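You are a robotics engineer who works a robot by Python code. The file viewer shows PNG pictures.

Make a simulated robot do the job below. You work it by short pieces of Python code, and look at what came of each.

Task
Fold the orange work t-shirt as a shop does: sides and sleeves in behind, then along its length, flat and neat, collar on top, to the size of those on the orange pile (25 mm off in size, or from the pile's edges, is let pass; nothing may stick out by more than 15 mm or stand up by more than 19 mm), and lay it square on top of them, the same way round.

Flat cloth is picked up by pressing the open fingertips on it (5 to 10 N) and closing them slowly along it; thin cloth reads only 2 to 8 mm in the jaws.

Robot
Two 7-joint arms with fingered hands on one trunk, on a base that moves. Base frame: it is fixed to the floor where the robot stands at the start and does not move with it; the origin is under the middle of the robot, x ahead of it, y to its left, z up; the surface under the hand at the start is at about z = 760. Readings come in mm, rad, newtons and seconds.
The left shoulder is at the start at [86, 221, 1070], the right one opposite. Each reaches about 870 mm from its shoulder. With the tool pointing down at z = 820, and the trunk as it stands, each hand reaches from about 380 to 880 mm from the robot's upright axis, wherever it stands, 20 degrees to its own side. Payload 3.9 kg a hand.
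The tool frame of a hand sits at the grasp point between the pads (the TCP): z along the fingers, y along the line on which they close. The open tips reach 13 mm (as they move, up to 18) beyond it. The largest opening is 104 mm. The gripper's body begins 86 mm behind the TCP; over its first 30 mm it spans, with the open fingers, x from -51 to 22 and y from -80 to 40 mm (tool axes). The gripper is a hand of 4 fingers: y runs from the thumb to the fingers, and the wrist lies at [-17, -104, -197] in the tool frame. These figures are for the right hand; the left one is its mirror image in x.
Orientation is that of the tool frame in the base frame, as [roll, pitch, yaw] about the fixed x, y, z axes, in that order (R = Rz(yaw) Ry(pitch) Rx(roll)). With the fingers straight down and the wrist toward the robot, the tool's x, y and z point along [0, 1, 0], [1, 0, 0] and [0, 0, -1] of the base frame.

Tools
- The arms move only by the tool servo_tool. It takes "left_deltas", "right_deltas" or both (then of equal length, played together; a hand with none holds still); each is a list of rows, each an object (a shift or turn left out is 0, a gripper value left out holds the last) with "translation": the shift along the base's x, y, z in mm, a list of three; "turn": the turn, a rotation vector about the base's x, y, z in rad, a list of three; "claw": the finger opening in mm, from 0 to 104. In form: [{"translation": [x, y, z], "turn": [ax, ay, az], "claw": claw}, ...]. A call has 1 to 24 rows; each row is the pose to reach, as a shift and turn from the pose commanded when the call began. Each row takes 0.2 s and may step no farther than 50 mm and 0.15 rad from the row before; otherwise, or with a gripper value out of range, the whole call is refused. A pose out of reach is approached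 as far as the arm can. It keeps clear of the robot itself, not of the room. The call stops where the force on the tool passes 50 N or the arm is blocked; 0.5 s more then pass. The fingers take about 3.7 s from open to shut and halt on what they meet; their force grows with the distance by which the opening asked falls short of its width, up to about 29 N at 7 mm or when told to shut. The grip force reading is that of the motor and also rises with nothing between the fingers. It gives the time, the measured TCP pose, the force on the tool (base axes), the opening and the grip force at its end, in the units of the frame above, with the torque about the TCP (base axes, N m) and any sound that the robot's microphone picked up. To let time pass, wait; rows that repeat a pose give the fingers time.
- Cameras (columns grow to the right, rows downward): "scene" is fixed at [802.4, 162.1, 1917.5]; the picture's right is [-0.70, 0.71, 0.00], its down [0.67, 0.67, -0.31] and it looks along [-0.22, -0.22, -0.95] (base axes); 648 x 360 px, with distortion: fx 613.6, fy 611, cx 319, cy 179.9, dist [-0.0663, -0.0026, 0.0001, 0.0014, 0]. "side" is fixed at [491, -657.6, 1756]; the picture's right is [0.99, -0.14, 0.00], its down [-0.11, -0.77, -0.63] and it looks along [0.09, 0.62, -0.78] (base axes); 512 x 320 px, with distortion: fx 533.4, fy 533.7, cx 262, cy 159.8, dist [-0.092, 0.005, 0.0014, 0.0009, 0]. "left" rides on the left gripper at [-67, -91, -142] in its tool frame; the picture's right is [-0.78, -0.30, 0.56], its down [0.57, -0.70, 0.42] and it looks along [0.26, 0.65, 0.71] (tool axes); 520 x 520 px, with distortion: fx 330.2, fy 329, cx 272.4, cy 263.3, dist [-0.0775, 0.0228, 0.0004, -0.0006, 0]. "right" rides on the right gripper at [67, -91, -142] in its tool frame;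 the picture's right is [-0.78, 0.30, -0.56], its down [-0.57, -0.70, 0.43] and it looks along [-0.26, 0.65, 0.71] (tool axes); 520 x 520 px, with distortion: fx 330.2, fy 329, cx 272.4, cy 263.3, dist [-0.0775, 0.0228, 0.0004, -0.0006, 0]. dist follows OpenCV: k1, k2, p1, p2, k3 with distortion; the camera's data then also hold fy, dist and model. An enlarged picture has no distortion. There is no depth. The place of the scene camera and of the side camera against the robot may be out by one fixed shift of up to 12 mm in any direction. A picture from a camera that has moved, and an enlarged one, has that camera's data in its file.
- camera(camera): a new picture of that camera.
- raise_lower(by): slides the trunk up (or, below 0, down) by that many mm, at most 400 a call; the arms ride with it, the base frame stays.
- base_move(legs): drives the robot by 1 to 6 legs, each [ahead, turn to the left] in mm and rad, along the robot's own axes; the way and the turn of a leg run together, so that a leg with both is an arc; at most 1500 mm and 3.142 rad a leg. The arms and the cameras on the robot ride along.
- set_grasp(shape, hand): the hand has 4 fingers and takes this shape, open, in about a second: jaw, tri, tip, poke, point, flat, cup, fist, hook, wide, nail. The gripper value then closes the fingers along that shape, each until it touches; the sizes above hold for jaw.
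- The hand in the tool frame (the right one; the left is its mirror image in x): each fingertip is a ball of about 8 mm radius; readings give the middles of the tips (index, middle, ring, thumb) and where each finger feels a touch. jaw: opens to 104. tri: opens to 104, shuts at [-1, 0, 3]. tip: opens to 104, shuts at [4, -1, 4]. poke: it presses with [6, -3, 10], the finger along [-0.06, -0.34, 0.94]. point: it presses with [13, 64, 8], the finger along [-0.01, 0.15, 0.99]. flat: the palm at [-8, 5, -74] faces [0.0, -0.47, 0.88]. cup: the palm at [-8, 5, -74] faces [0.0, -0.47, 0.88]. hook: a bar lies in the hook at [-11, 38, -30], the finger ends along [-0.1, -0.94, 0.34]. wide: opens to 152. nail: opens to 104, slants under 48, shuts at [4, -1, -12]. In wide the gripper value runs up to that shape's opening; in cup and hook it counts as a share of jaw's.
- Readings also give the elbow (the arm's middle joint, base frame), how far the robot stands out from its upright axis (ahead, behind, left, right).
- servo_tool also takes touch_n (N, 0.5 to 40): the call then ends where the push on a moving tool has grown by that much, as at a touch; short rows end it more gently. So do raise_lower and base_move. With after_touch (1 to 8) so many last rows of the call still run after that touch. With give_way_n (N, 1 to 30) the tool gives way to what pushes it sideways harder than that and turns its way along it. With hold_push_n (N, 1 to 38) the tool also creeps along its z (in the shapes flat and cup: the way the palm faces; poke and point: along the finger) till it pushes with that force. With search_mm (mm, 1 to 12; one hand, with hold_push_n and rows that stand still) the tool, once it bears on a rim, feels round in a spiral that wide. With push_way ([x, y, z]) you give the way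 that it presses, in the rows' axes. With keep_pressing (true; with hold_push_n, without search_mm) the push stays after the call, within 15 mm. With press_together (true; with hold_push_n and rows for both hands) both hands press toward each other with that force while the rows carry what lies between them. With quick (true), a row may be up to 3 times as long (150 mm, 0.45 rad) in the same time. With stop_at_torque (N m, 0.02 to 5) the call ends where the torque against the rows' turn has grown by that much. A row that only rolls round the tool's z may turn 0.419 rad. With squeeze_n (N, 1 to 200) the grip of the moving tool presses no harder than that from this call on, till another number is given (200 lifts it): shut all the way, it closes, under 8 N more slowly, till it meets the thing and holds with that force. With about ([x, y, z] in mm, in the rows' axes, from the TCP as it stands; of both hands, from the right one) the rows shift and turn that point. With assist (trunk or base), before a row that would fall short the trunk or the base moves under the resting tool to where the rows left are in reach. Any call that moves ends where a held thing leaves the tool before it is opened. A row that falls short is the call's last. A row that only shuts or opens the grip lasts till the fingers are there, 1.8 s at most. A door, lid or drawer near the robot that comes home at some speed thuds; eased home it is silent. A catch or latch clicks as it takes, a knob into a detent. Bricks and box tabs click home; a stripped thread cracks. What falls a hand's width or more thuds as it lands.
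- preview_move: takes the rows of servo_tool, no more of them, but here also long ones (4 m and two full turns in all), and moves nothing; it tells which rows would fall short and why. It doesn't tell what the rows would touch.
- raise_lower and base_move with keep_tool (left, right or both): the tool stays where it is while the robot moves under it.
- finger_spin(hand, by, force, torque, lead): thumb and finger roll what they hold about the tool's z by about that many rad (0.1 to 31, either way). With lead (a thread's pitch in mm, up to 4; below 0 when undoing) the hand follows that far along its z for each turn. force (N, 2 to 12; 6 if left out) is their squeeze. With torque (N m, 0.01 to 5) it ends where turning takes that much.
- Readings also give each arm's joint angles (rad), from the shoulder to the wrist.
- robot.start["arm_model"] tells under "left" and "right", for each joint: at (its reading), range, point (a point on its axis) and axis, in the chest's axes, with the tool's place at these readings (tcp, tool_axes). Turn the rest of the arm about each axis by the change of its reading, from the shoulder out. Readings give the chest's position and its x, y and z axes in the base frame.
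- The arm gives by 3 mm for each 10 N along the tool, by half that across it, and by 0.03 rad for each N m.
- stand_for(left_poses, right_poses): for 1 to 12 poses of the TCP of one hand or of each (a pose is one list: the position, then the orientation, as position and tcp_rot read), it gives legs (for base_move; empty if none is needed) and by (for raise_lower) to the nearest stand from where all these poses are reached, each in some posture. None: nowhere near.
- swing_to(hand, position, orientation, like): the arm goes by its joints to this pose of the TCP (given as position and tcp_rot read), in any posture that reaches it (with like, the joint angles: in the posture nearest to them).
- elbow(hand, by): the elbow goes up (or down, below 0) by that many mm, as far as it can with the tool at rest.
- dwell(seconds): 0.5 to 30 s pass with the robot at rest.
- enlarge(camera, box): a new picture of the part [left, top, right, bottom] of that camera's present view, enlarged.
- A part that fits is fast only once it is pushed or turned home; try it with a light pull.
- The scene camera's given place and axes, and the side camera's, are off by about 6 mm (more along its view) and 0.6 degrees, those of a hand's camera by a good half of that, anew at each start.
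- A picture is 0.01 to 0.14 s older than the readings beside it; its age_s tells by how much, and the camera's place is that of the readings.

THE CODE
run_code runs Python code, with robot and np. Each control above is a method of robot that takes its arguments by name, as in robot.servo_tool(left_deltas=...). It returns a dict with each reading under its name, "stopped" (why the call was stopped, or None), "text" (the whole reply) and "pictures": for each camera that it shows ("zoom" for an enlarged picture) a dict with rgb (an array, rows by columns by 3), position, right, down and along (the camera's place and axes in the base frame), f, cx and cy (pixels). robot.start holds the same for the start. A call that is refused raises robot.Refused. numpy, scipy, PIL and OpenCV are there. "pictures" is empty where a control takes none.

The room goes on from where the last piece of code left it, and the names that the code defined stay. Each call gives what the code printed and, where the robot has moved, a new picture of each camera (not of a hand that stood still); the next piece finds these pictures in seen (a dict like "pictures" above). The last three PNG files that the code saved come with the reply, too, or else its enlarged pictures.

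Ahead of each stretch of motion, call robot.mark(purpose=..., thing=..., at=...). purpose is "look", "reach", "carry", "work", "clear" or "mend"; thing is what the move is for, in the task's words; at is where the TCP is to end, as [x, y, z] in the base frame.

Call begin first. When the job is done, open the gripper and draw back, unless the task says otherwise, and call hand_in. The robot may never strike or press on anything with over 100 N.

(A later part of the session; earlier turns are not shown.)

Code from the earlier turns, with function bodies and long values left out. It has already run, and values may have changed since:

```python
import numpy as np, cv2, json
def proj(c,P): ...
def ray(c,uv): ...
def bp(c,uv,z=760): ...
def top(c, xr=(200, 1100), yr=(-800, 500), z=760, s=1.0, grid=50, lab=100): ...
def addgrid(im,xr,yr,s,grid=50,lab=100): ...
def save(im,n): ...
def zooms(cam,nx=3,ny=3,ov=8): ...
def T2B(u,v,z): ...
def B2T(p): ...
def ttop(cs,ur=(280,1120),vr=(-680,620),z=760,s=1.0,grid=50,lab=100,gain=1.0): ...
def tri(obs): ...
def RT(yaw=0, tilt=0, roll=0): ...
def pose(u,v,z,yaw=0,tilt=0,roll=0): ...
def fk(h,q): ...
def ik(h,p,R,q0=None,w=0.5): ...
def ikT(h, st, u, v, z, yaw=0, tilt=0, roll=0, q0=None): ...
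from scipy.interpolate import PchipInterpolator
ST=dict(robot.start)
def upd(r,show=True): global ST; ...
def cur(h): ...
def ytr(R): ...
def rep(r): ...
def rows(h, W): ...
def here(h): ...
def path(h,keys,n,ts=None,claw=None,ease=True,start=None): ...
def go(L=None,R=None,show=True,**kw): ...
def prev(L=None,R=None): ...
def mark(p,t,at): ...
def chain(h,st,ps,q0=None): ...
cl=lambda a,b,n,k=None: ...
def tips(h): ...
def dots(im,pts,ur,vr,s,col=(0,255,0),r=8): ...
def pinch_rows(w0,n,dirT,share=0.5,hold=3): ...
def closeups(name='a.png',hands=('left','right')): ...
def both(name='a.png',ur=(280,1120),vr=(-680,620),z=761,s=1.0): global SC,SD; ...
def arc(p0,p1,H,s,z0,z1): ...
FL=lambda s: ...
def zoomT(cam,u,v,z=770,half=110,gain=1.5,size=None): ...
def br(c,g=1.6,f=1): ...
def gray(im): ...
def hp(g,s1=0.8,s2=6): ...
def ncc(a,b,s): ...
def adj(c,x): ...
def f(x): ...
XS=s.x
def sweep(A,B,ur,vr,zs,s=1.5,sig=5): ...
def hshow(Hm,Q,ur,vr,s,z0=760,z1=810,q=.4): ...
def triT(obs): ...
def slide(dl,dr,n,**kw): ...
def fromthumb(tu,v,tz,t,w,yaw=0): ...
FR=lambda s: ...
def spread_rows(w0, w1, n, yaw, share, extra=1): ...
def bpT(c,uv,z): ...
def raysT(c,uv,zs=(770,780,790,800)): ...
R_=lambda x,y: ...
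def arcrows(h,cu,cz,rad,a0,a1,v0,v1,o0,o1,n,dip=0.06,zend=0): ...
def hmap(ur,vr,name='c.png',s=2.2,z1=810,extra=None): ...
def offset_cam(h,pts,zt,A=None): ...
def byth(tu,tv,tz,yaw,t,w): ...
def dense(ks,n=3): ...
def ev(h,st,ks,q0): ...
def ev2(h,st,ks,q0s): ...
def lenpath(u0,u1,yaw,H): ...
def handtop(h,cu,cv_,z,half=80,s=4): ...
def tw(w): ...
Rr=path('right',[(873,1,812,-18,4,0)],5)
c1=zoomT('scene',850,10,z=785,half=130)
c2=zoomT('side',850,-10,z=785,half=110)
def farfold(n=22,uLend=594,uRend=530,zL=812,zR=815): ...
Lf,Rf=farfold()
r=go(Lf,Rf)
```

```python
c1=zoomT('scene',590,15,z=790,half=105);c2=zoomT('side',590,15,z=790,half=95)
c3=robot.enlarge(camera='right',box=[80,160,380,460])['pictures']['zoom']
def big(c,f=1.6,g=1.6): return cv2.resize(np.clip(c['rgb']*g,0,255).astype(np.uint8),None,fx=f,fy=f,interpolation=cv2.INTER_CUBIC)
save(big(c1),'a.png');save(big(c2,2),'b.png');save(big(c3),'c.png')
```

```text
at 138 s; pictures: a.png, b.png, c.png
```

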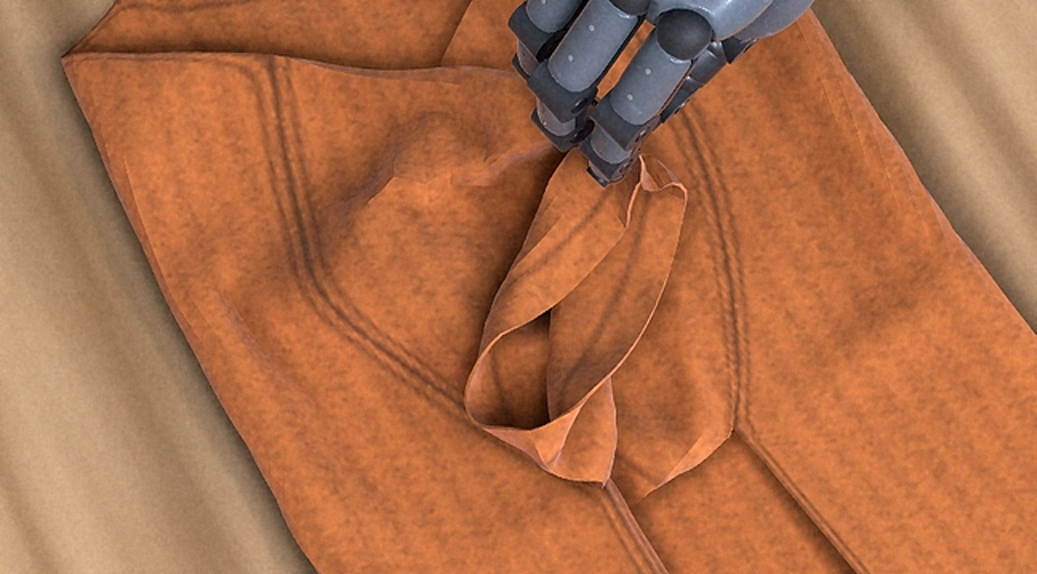

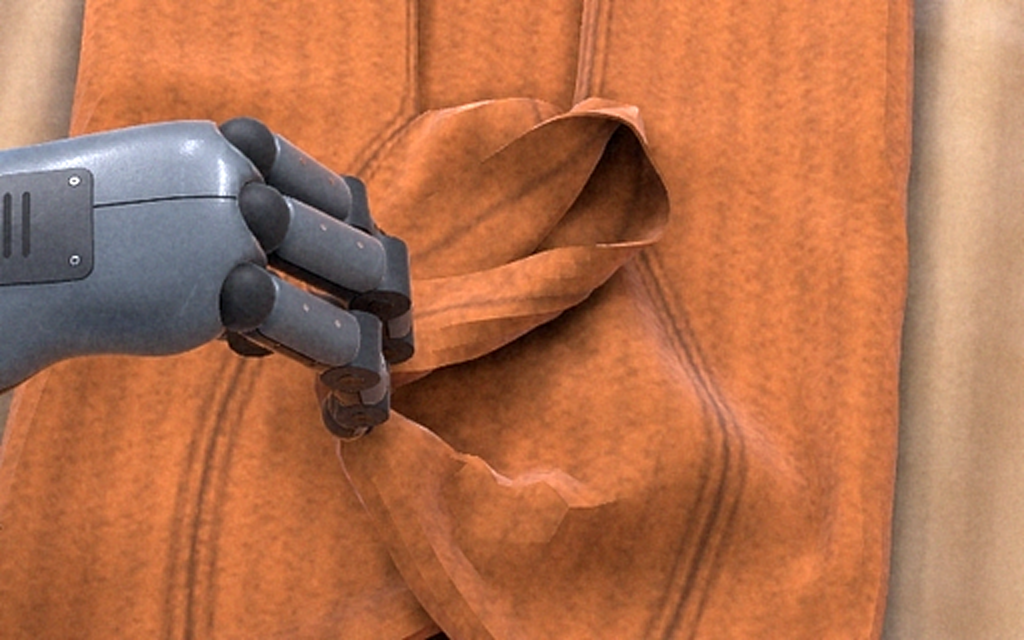

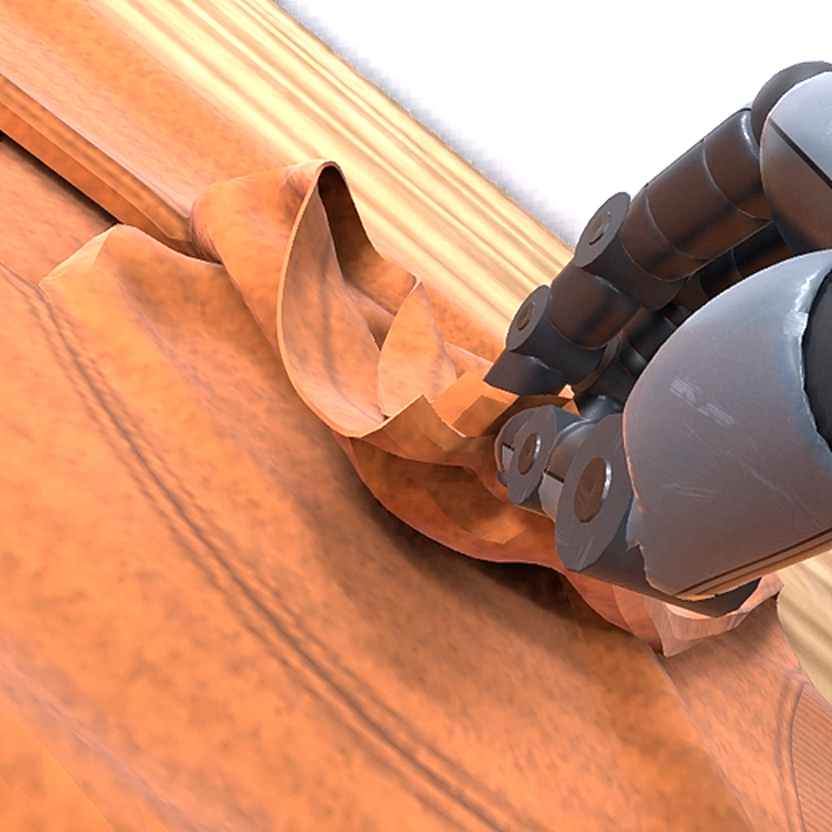

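```python
c2=zoomT('side',610,480,z=780,half=70)
c3=robot.enlarge(camera='left',box=[200,220,440,460])['pictures']['zoom']
save(big(c2,2),'b.png');save(big(c3,1.6,2.0),'c.png')
print(tips('left'))
```

```text
[[602.99618934 475.19111425 813.50279232]
 [602.02452653 492.99095931 813.1843792 ]
 [595.55219854 512.98494165 812.55220789]
 [590.97888204 483.48505285 810.57449798]]
at 138 s; pictures: b.png, c.png
```

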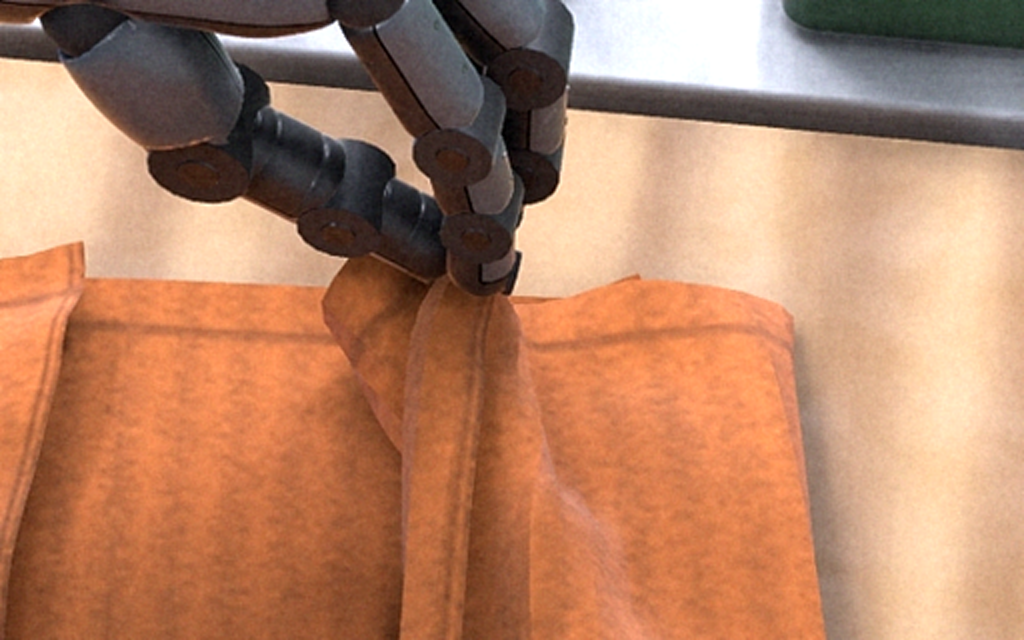

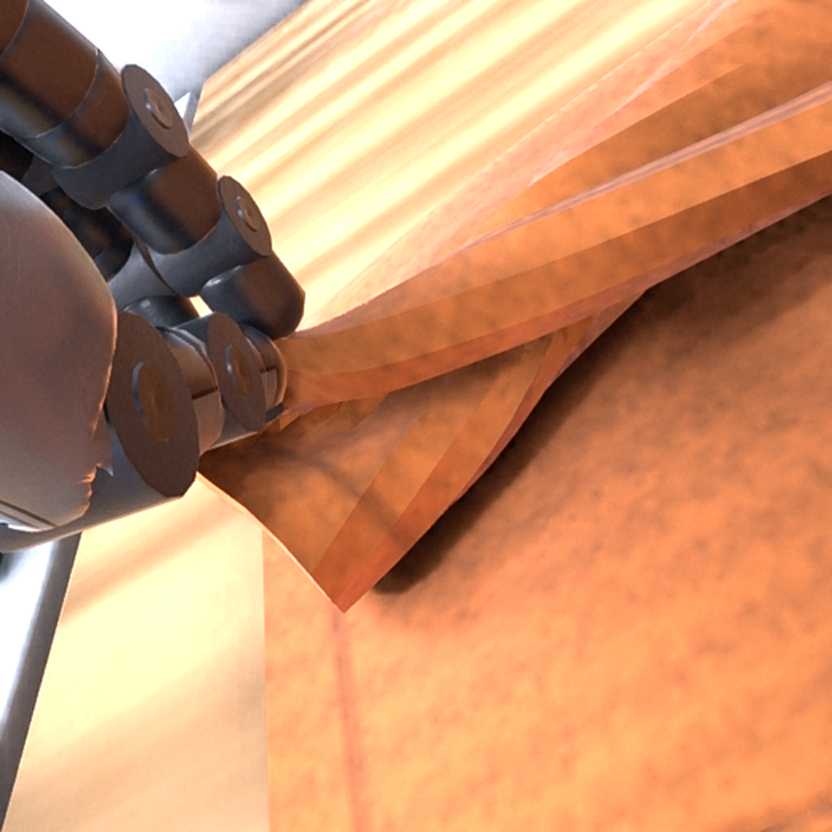

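```python
c1=zoomT('scene',590,15,z=790,half=105);c2=zoomT('side',590,15,z=790,half=95)
c3=robot.enlarge(camera='right',box=[80,160,380,460])['pictures']['zoom']
c2a=adj(c2,XS)
P={'corner':((535,432),(632,112),(328,163)),
   'armpit':((605,484),(585,100),(198,250)),
   'loopfar':((468,405),(668,215),(412,283)),
   'nearArmpit':((733,430),(418,113),(42,283))}
for k,(a,b,cc) in P.items():
    a=np.array(a)/1.6-0.2;b=np.array(b)/2-0.25;cc=np.array(cc)/1.6-0.2
    print(k,triT([(c1,a),(c2a,b)]),triT([(c1,a),(c3,cc)])[0],triT([(c2a,b),(c3,cc)])[0])
Hm,Q=hmap((480,730),(-130,140),'c.png',s=3,z1=830)
```

```text
corner (array([616. ,  70.9, 815.8]), [array([-0.5,  0.2]), array([-0.5, -0.1])]) [613.8  76.5 812.3] [616.   80.3 807.7]
armpit (array([600.1,  92.4, 785.5]), [array([-0.1,  0. ]), array([-0.,  0.])]) [597.7  91.7 771.8] [599.5  97.5 771.6]
loopfar (array([630.2,  45.7, 799.4]), [array([-0.4,  0.2]), array([-0.4, -0. ])]) [629.4  43.3 792.4] [630.   45.4 794. ]
nearArmpit (array([546.3,  93.1, 765.6]), [array([ 0.5, -0.3]), array([0.5, 0.2])]) [544.9  98.5 768.3] [545.4 100.1 763.2]
at 138 s; pictures: c.png
```

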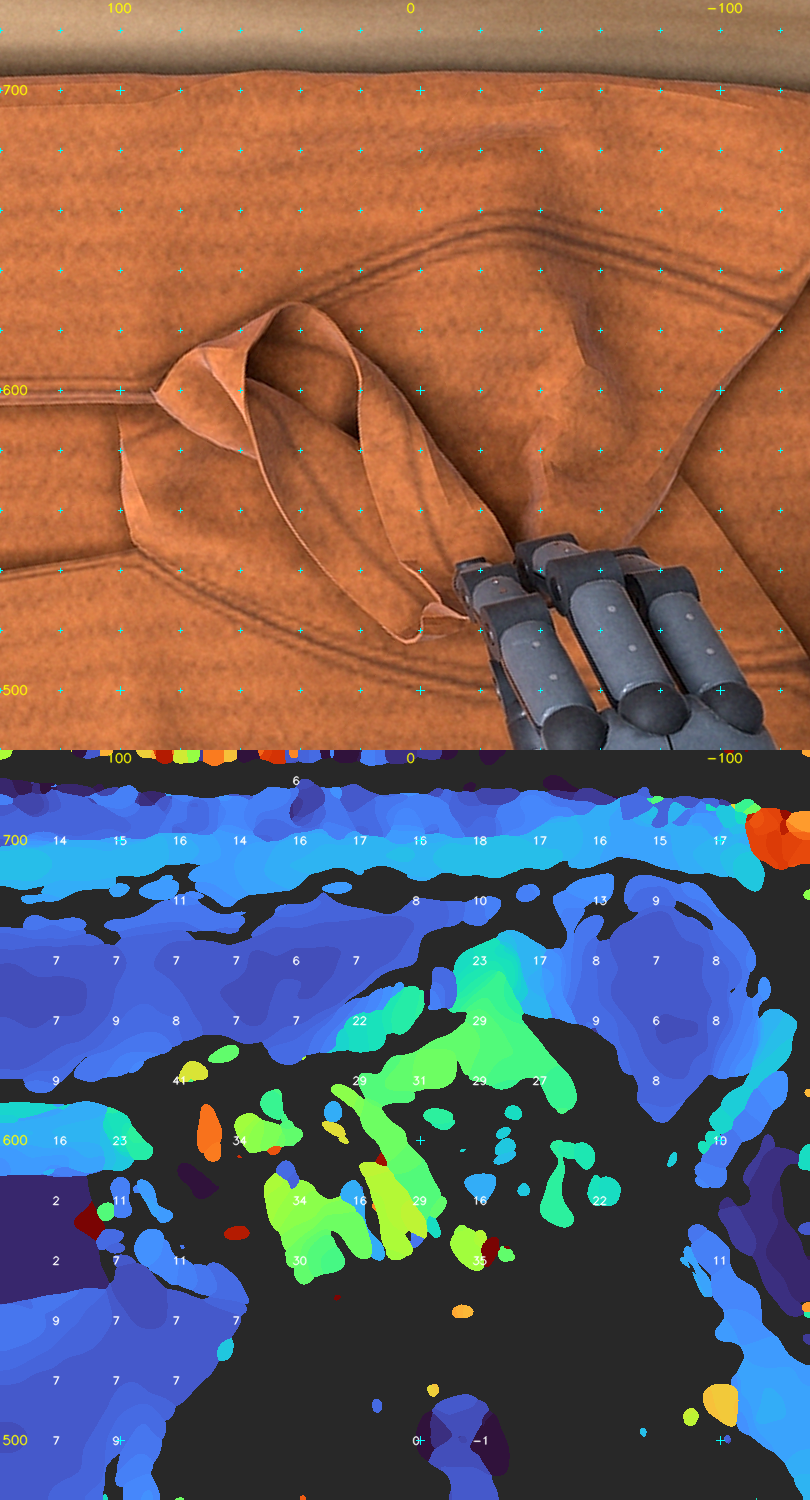

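```python
mark('work','lay down the far hem corner',(580,484,788))
L1=path('left',[(581,484,789,0,36,0)],4)
L1+= [[580,484,790,0,36,0,w] for w in (7,13,19,25)]
r=go(L=L1)
mark('clear','far hem corner',(560,470,850))
L2=path('left',[(572,482,815,0,34,0),(560,455,860,0,28,0)],5,claw=28)
r=go(L=L2)
c2=zoomT('side',600,430,z=770,half=130)
save(big(c2,2),'b.png')
```

```text
t 141.2 stopped: None
  left T [581.  484.5 790.6] ytr [ 0.2 36.1 -0.3] F [-0.3 -0.6  1.3] w 25.2 g 0.0 q [-0.31  0.71 -0.27  1.8   0.14 -0.02  0.46]
  right T [529.8  -3.5 814.9] ytr [11.8 33.5  0.1] F [-0.1 -0.1  0.4] w 5.4 g 28.6 q [ 0.57  1.09 -1.93  2.22 -0.9  -1.62  2.16]
  base [150.2  40.8] 15.2 chest z 1197.8
   left_mean force [-0.68, -0.53, 1.17]
   right_mean force [-0.08, -0.11, 0.45]
   left joints allow a turn about the tool's z of [4.887, -0.698]
t 142.5 stopped: None
  left T [559.1 455.1 859.7] ytr [-0.1 28.1  0.1] F [-1.1 -0.4  0.9] w 29.2 g 0.0 q [-0.4   0.9  -0.22  2.14  0.17 -0.35  0.58]
  right T [529.8  -3.6 814.9] ytr [11.8 33.5  0.2] F [-0.  -0.2  0.6] w 5.4 g 29.2 q [ 0.57  1.09 -1.93  2.22 -0.9  -1.62  2.16]
  base [150.2  40.8] 15.2 chest z 1197.8
   left joints allow a turn about the tool's z of [5.061, -1.222]
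at 143 s; pictures: scene, left, side, b.png
```

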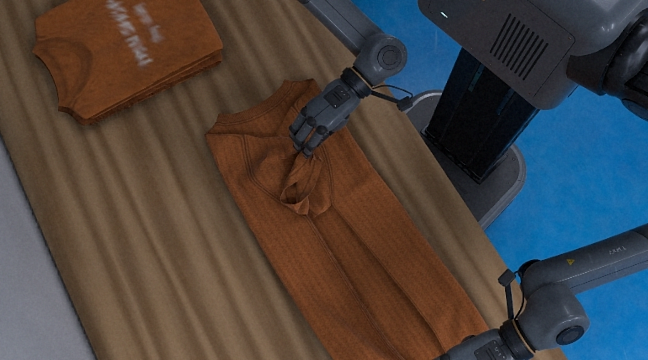

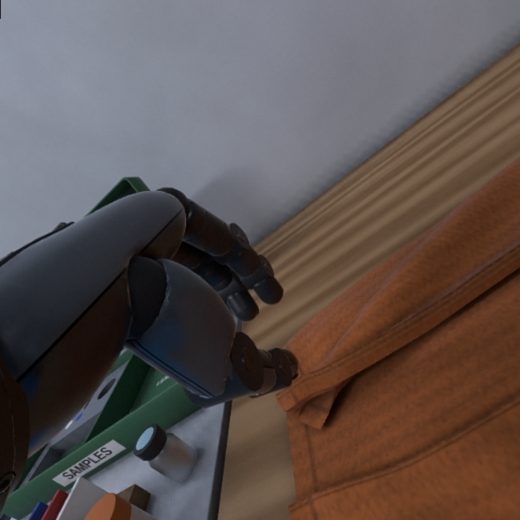

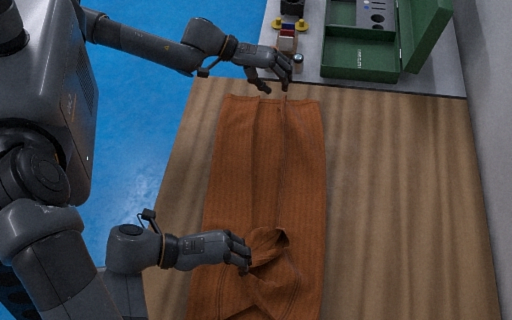

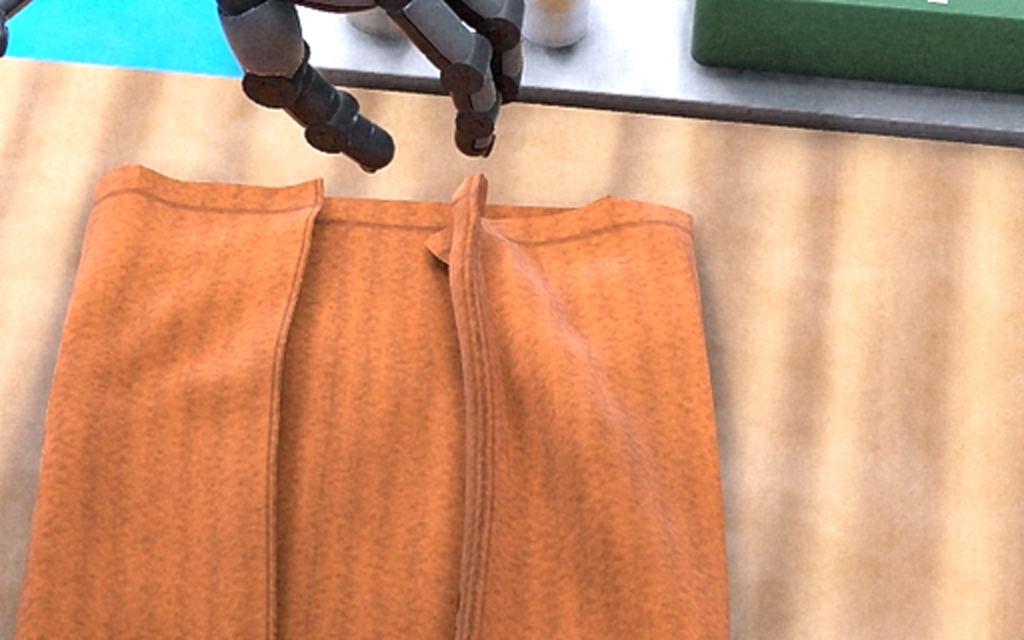

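```python
c2=zoomT('side',600,470,z=775,half=65)
c3=robot.enlarge(camera='left',box=[240,290,440,490])['pictures']['zoom']
save(big(c2,2),'b.png');save(big(c3,1.6,2.0),'c.png')
```

```text
at 143 s; pictures: b.png, c.png
```

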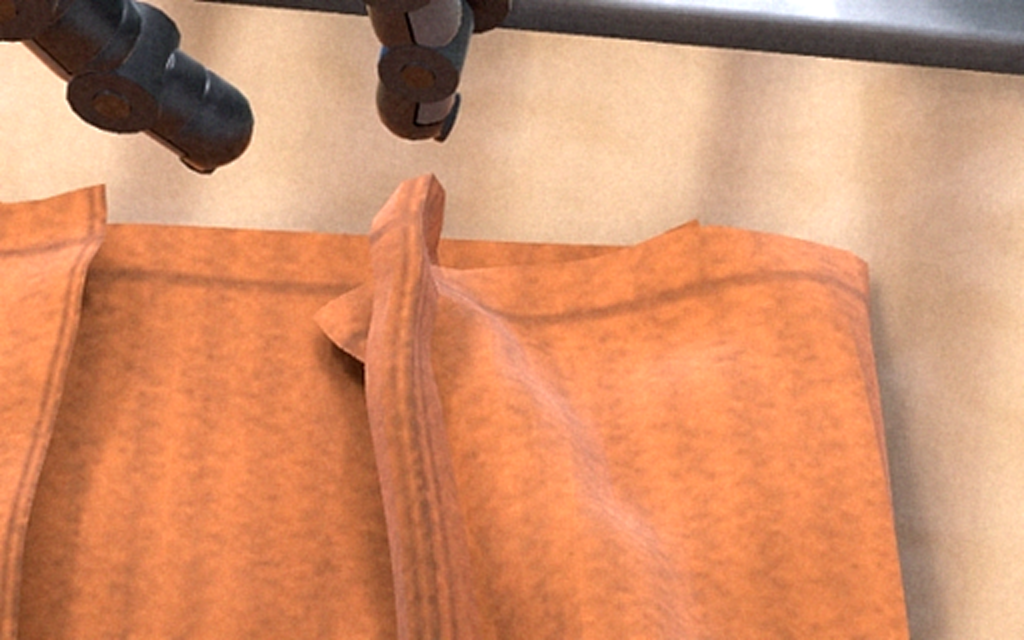

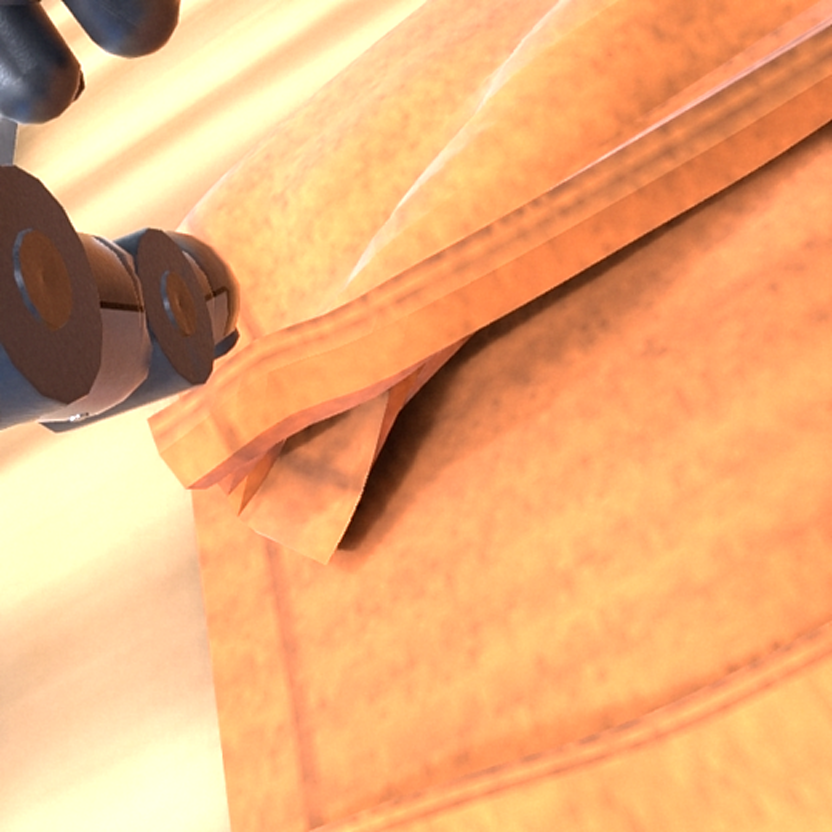

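```python
c2a=adj(c2,XS)
for k,b,cc in [('seamend',(433,174),(148,420)),('pleat',(315,318),(330,563))]:
    print(k,triT([(c2a,np.array(b)/2-.25),(c3,np.array(cc)/1.6-.2)]))
print('flat hem z guess',[np.round(bpT(c2a,np.array(b)/2,763),1) for b in [(250,230),(600,245),(868,262),(695,222),(105,186)]])
Hm,Q=hmap((400,720),(130,480),'c.png',s=2.2,z1=810)
```

```text
seamend (array([580.4, 496.3, 797.5]), [array([  3. , -12.6]), array([18.4,  3.7])])
pleat (array([559.5, 479.6, 770. ]), [array([  5.4, -12.5]), array([20.9,  7. ])])
flat hem z guess [array([541.3, 503. , 763. ]), array([614.6, 507.7, 763. ]), array([670.6, 509.7, 763. ]), array([633.8, 517.1, 763. ]), array([509.5, 512.4, 763. ])]
at 143 s; pictures: c.png
```

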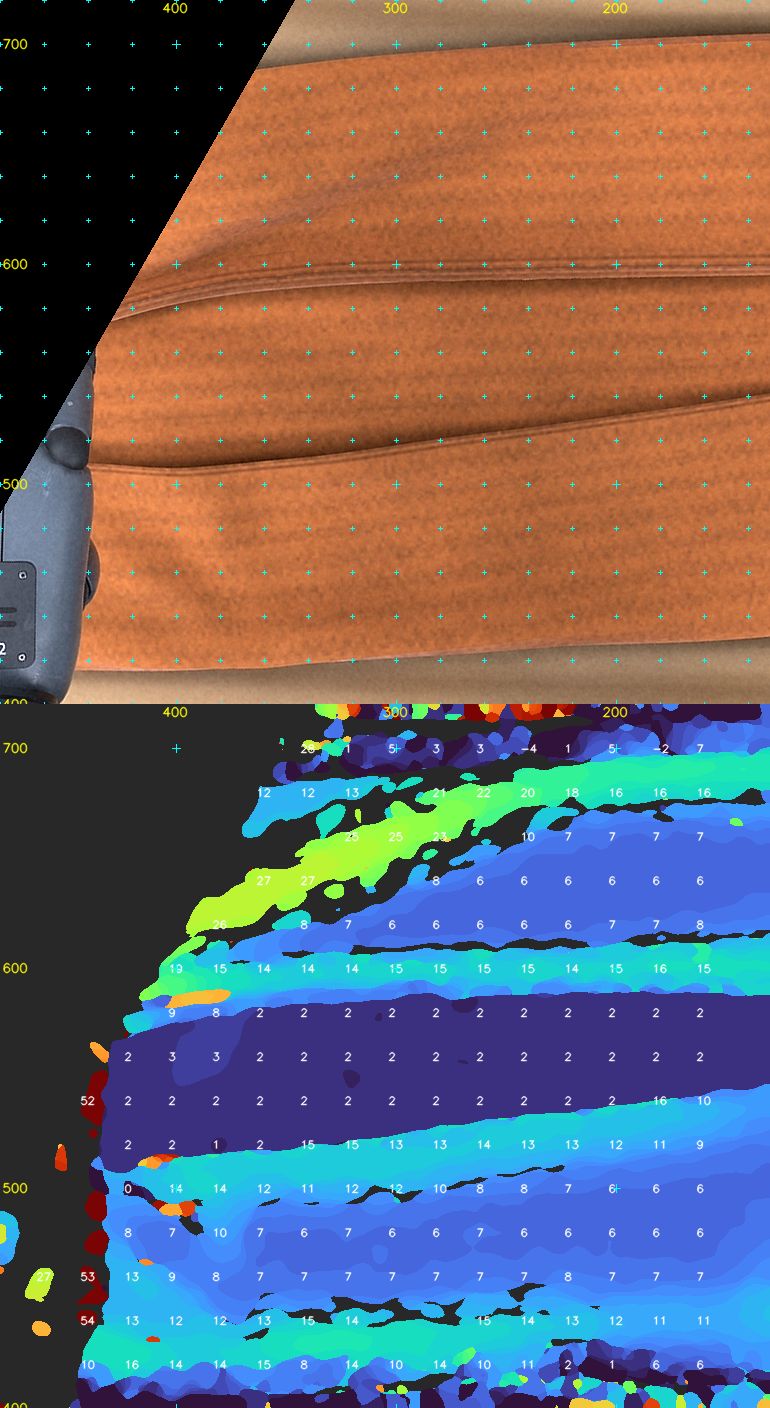

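```python
cL0=c3;obs0=(cL0,np.array((148,420))/1.6-.2)
print([np.round(bpT(cL0,obs0[1],z),1) for z in (790,795,800,805)])
mark('mend','far hem corner of the orange t-shirt',(583,488,795))
L1=path('left',[(580,486,822,0,10,0)],6,claw=34)
r=go(L=L1)
c3=robot.enlarge(camera='left',box=[220,250,420,450])['pictures']['zoom']
save(big(c3,1.6,2.0),'c.png')
c2=zoomT('side',590,480,z=790,half=65);save(big(c2,2),'b.png')
```

```text
[array([594.7, 508.9, 790. ]), array([588.7, 504.9, 795. ]), array([582.7, 501. , 800. ]), array([576.7, 497. , 805. ])]
t 144.1 stopped: None
  left T [580.6 485.8 821.9] ytr [ 0.  10.1  0. ] F [-0.4 -0.4  0.2] w 33.5 g 0.0 q [-0.06  1.17 -0.46  2.01  0.53 -0.56  0.6 ]
  right T [529.8  -3.4 814.8] ytr [11.8 33.5  0.1] F [-0.1 -0.   0.4] w 5.4 g 28.9 q [ 0.57  1.08 -1.93  2.22 -0.9  -1.62  2.16]
  base [150.2  40.8] 15.2 chest z 1199.5
   left joints allow a turn about the tool's z of [0.349, -2.618]
at 145 s; pictures: scene, left, side, c.png, b.png
```

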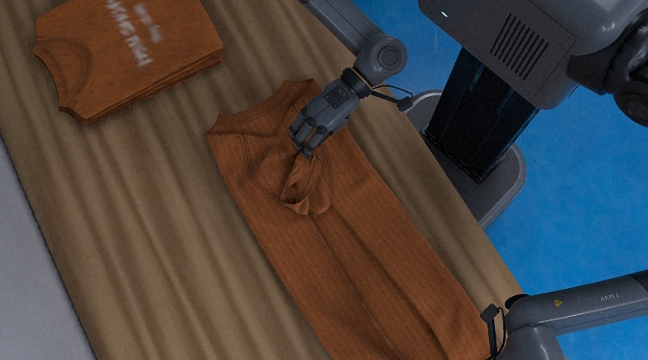

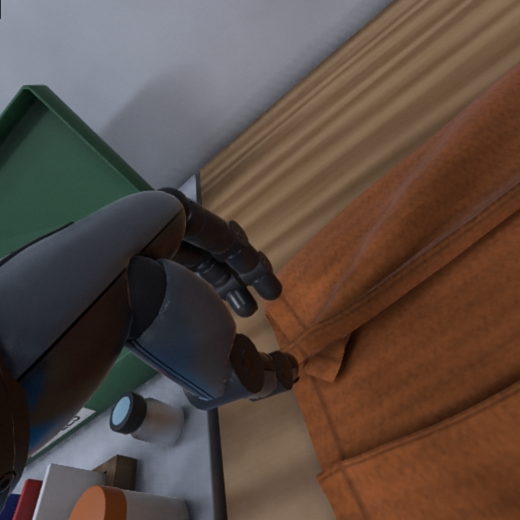

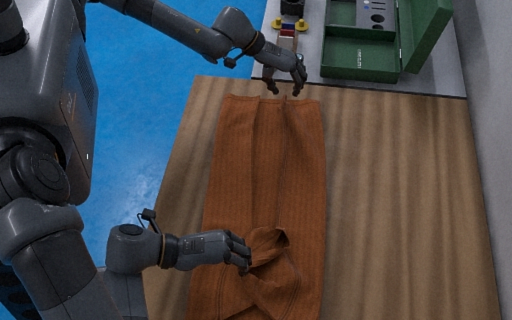

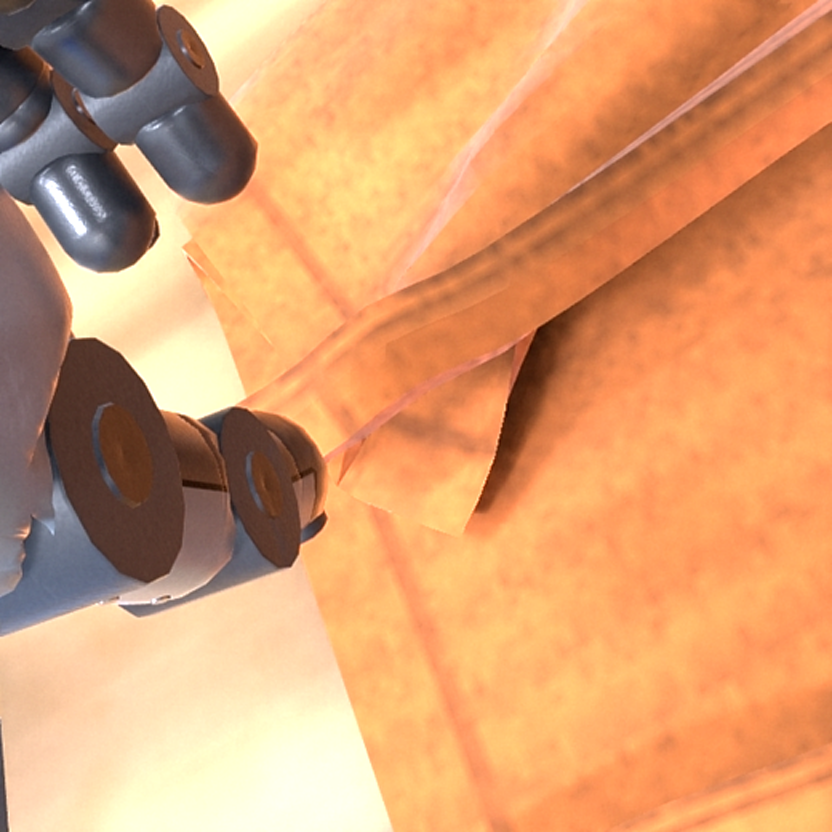

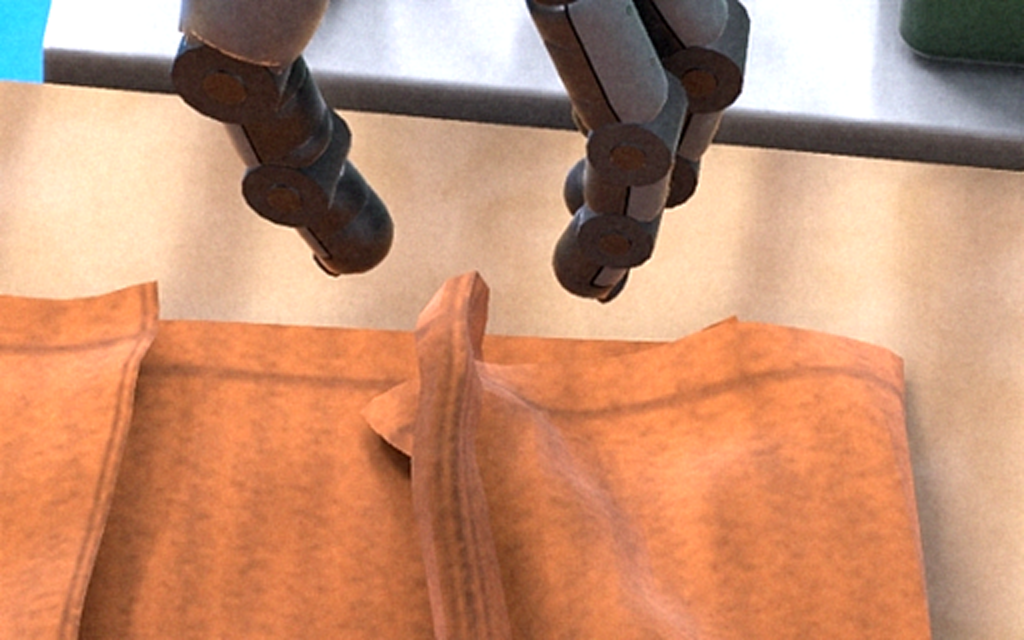

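```python
L1=path('left',[(579,489,795,0,6,0)],4,claw=34)
L1+=[[579,489,795,0,6,0,w] for w in (28,22,16,10,5,0,0)]
r=go(L=L1)
print(ST['left_fingertips'])
c3=robot.enlarge(camera='left',box=[220,250,420,450])['pictures']['zoom']
save(big(c3,1.6,1.7),'c.png')
c2=zoomT('side',590,480,z=790,half=65);save(big(c2,2),'b.png')
```

```text
t 148.3 stopped: None
  left T [578.6 488.9 795.1] ytr [-0.1  6.   0.2] F [-0.2 -0.1  0.5] w 5.0 g 28.8 q [ 0.01  1.15 -0.53  1.95  0.58 -0.6   0.56]
  right T [529.8  -3.4 814.9] ytr [11.8 33.5  0.1] F [ 0.  -0.1  0.4] w 5.4 g 29.3 q [ 0.57  1.08 -1.93  2.22 -0.9  -1.62  2.16]
  base [150.2  40.8] 15.2 chest z 1199.5
   left_mean force [-0.31, 0.09, 0.25]
   right_mean force [-0.04, -0.08, 0.43]
   left joints allow a turn about the tool's z of [0.349, -3.665]
[[-8.0, 12.9, 4.2], [11.1, 6.4, 1.4], [29.0, 7.0, 0.1], [1.0, 2.0, -1.3]]
at 148 s; pictures: scene, left, side, c.png, b.png
```

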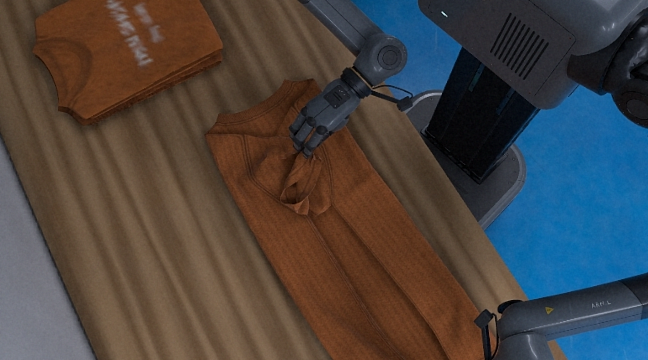

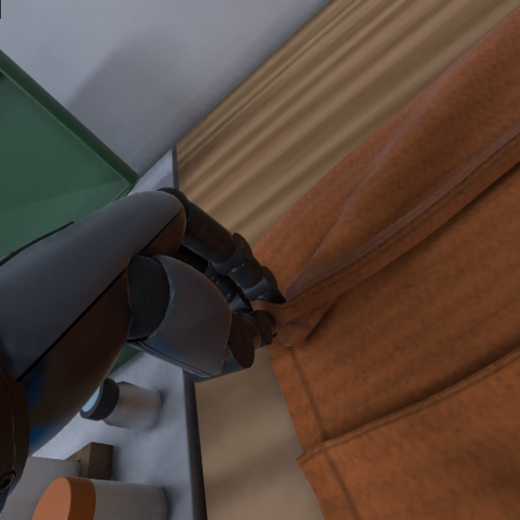

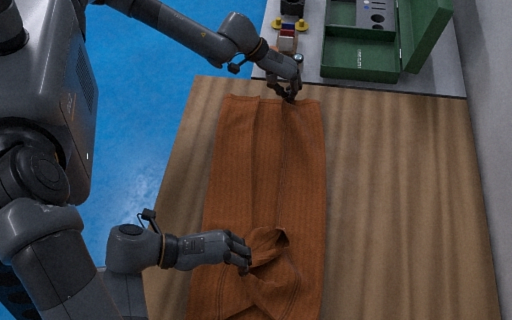

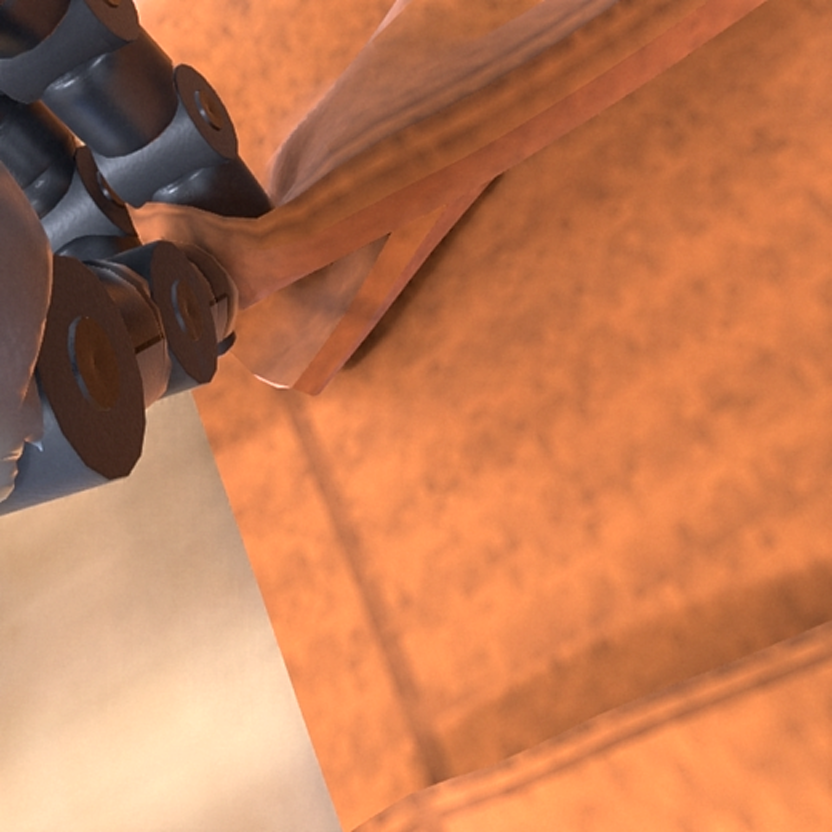

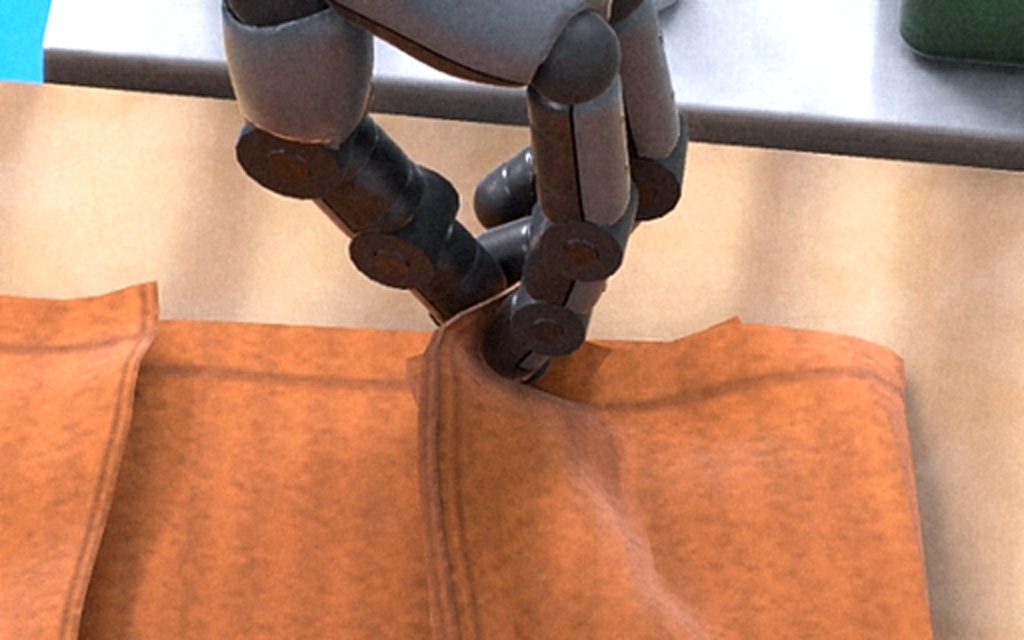

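```python
def swing(spec,n=20):
    # spec: hand -> (cu,cz,rad,uend,zend,v1,o1)
    s=np.arange(1,n+1)/n;s=0.5*s+0.5*s*s*(3-2*s);out={}
    for h,(cu,cz,rad,uend,zend,v1,o1) in spec.items():
        h0=here(h);a0=np.arctan2(h0[2]-cz,h0[0]-cu);r0=np.hypot(h0[2]-cz,h0[0]-cu)
        a1=np.arctan2(zend-cz,uend-cu);r1=np.hypot(zend-cz,uend-cu);W=[]
        for k in s:
            a=a0+(a1-a0)*k
            rr=float(PchipInterpolator([0,0.25,0.5,0.8,1],[r0,rad,rad,rad,r1])(k))
            ko=np.clip((k-0.05)/0.93,0,1);ko=ko*ko*(3-2*ko)
            W.append([cu+rr*np.cos(a),h0[1]+(v1-h0[1])*k,cz+rr*np.sin(a)]+list(h0[3:]+(np.array(o1)-h0[3:])*ko)+[None])
        out[h]=W
    return out
o=swing({'left':(688,778,102,795,795,492,(0,-8,0)),'right':(705,768,174,884,792,2,(-16,0,0))})
Lf,Rf=o['left'],o['right']
r=prev(Lf,Rf)
if 'every row is in reach' in r['text']:
    mark('mend','open the far flap of the orange t-shirt again',Rf[-1])
    r=go(Lf,Rf)
    both(ur=(380,980),vr=(-260,580),s=1.3)
```

```text
every row is in reach
left fingertips at the last pose, as now bent (base frame): [[907.0, 254.0, 789.0], [906.0, 273.0, 793.0], [911.0, 292.0, 794.0], [899.0, 265.0, 797.0]]
right fingertips at the last pose, as now bent (base frame): [[868.0, -231.0, 788.0], [856.0, -246.0, 789.0], [843.0, -260.0, 792.0], [853.0, -232.0, 793.0]]
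t 152.8 stopped: None
  left T [794.9 492.3 795. ] ytr [-0.  -8.1 -0.3] F [-0.2 -0.5  0.1] w 2.2 g 29.2 q [ 0.95  0.56 -0.84  0.79  1.06 -0.88  0.04]
  right T [884.7   1.9 791.5] ytr [-15.9   0.6  -0.1] F [ 0.  -0.4  0.1] w 5.0 g 29.3 q [ 1.06  0.78 -1.5   1.32  0.63 -1.04  1.71]
  base [150.2  40.8] 15.2 chest z 1198.5
   left joints allow a turn about the tool's z of [0.175, -1.047]
   right joints allow a turn about the tool's z of [0.873, -0.873]
at 153 s; pictures: scene, right, left, side, a.png, b.png
```

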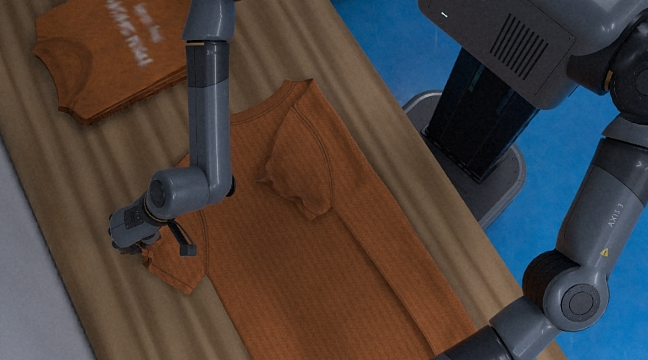

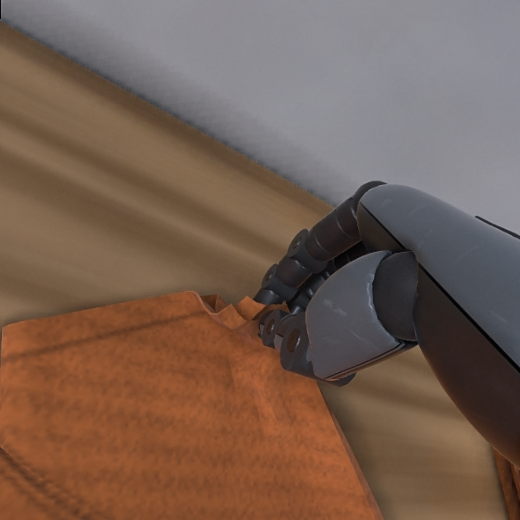

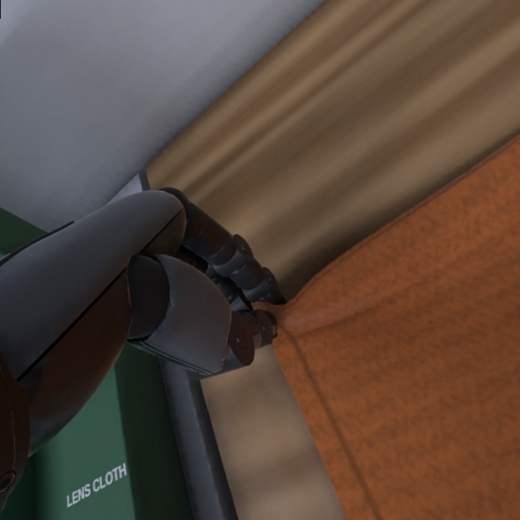

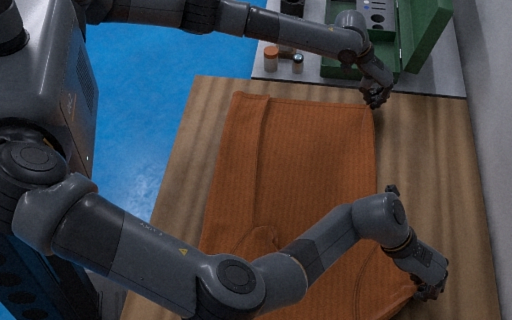

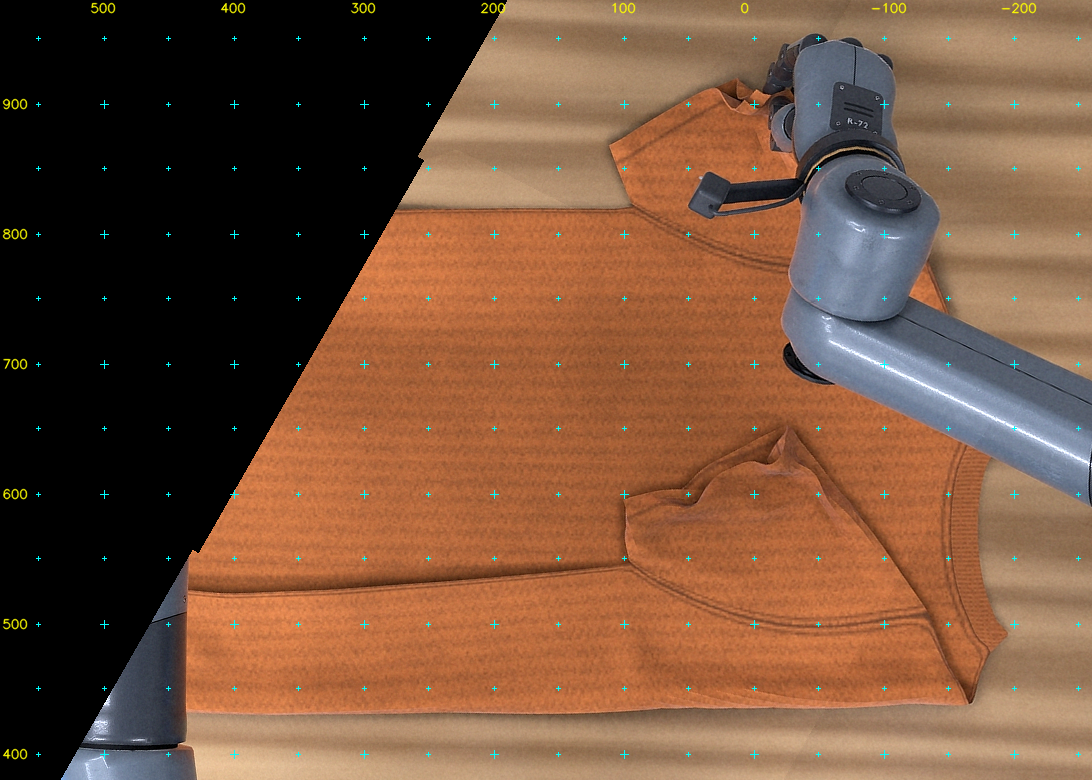

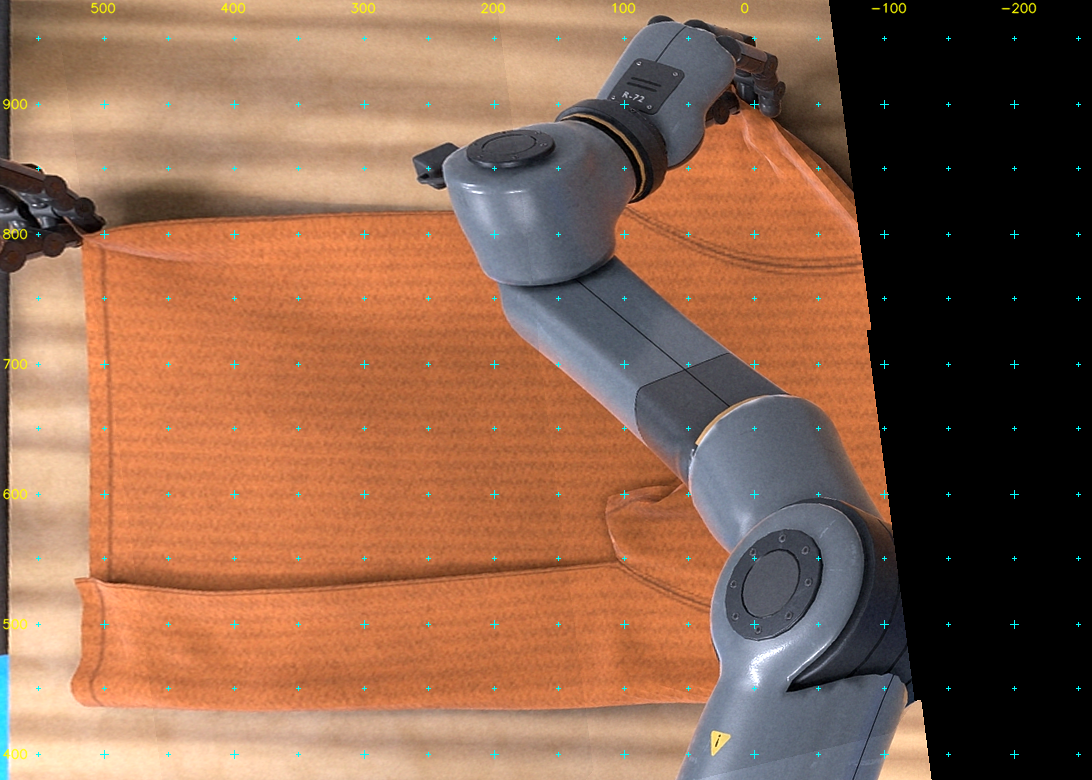

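```python
mark('mend','let go of the far sleeve tip',(880,2,830))
Rr=[[886,2,z,-16,0,0,w] for z,w in ((789,9),(787,15),(786,21),(788,27))]
Rr+=path('right',[(884,2,812,-16,0,0),(872,0,835,-12,0,0)],4,claw=30,start=Rr[-1][:6])
r=go(R=Rr)
cB1=robot.enlarge(camera='right',box=[170,250,390,470])['pictures']['zoom']
cBs=zoomT('scene',900,10,z=775,half=70);cBd=zoomT('side',900,-10,z=775,half=60)
save(big(cB1,1.6,1.5),'c.png');save(big(cBs),'a.png');save(big(cBd,2),'b.png')
```

```text
t 155.2 stopped: None
  left T [794.9 492.3 794.8] ytr [-0.  -8.1 -0.2] F [-0.4 -0.3 -0.4] w 2.2 g 29.6 q [ 0.95  0.56 -0.84  0.79  1.06 -0.88  0.04]
  right T [8.714e+02 2.000e-01 8.357e+02] ytr [-12.3  -0.2   0.3] F [-0.  -0.3  0. ] w 28.4 g 0.1 q [ 1.08  0.91 -1.44  1.5   0.66 -1.09  1.64]
  base [150.2  40.8] 15.2 chest z 1198.5
   right joints allow a turn about the tool's z of [1.222, -0.873]
at 155 s; pictures: scene, right, side, c.png, a.png, b.png
```

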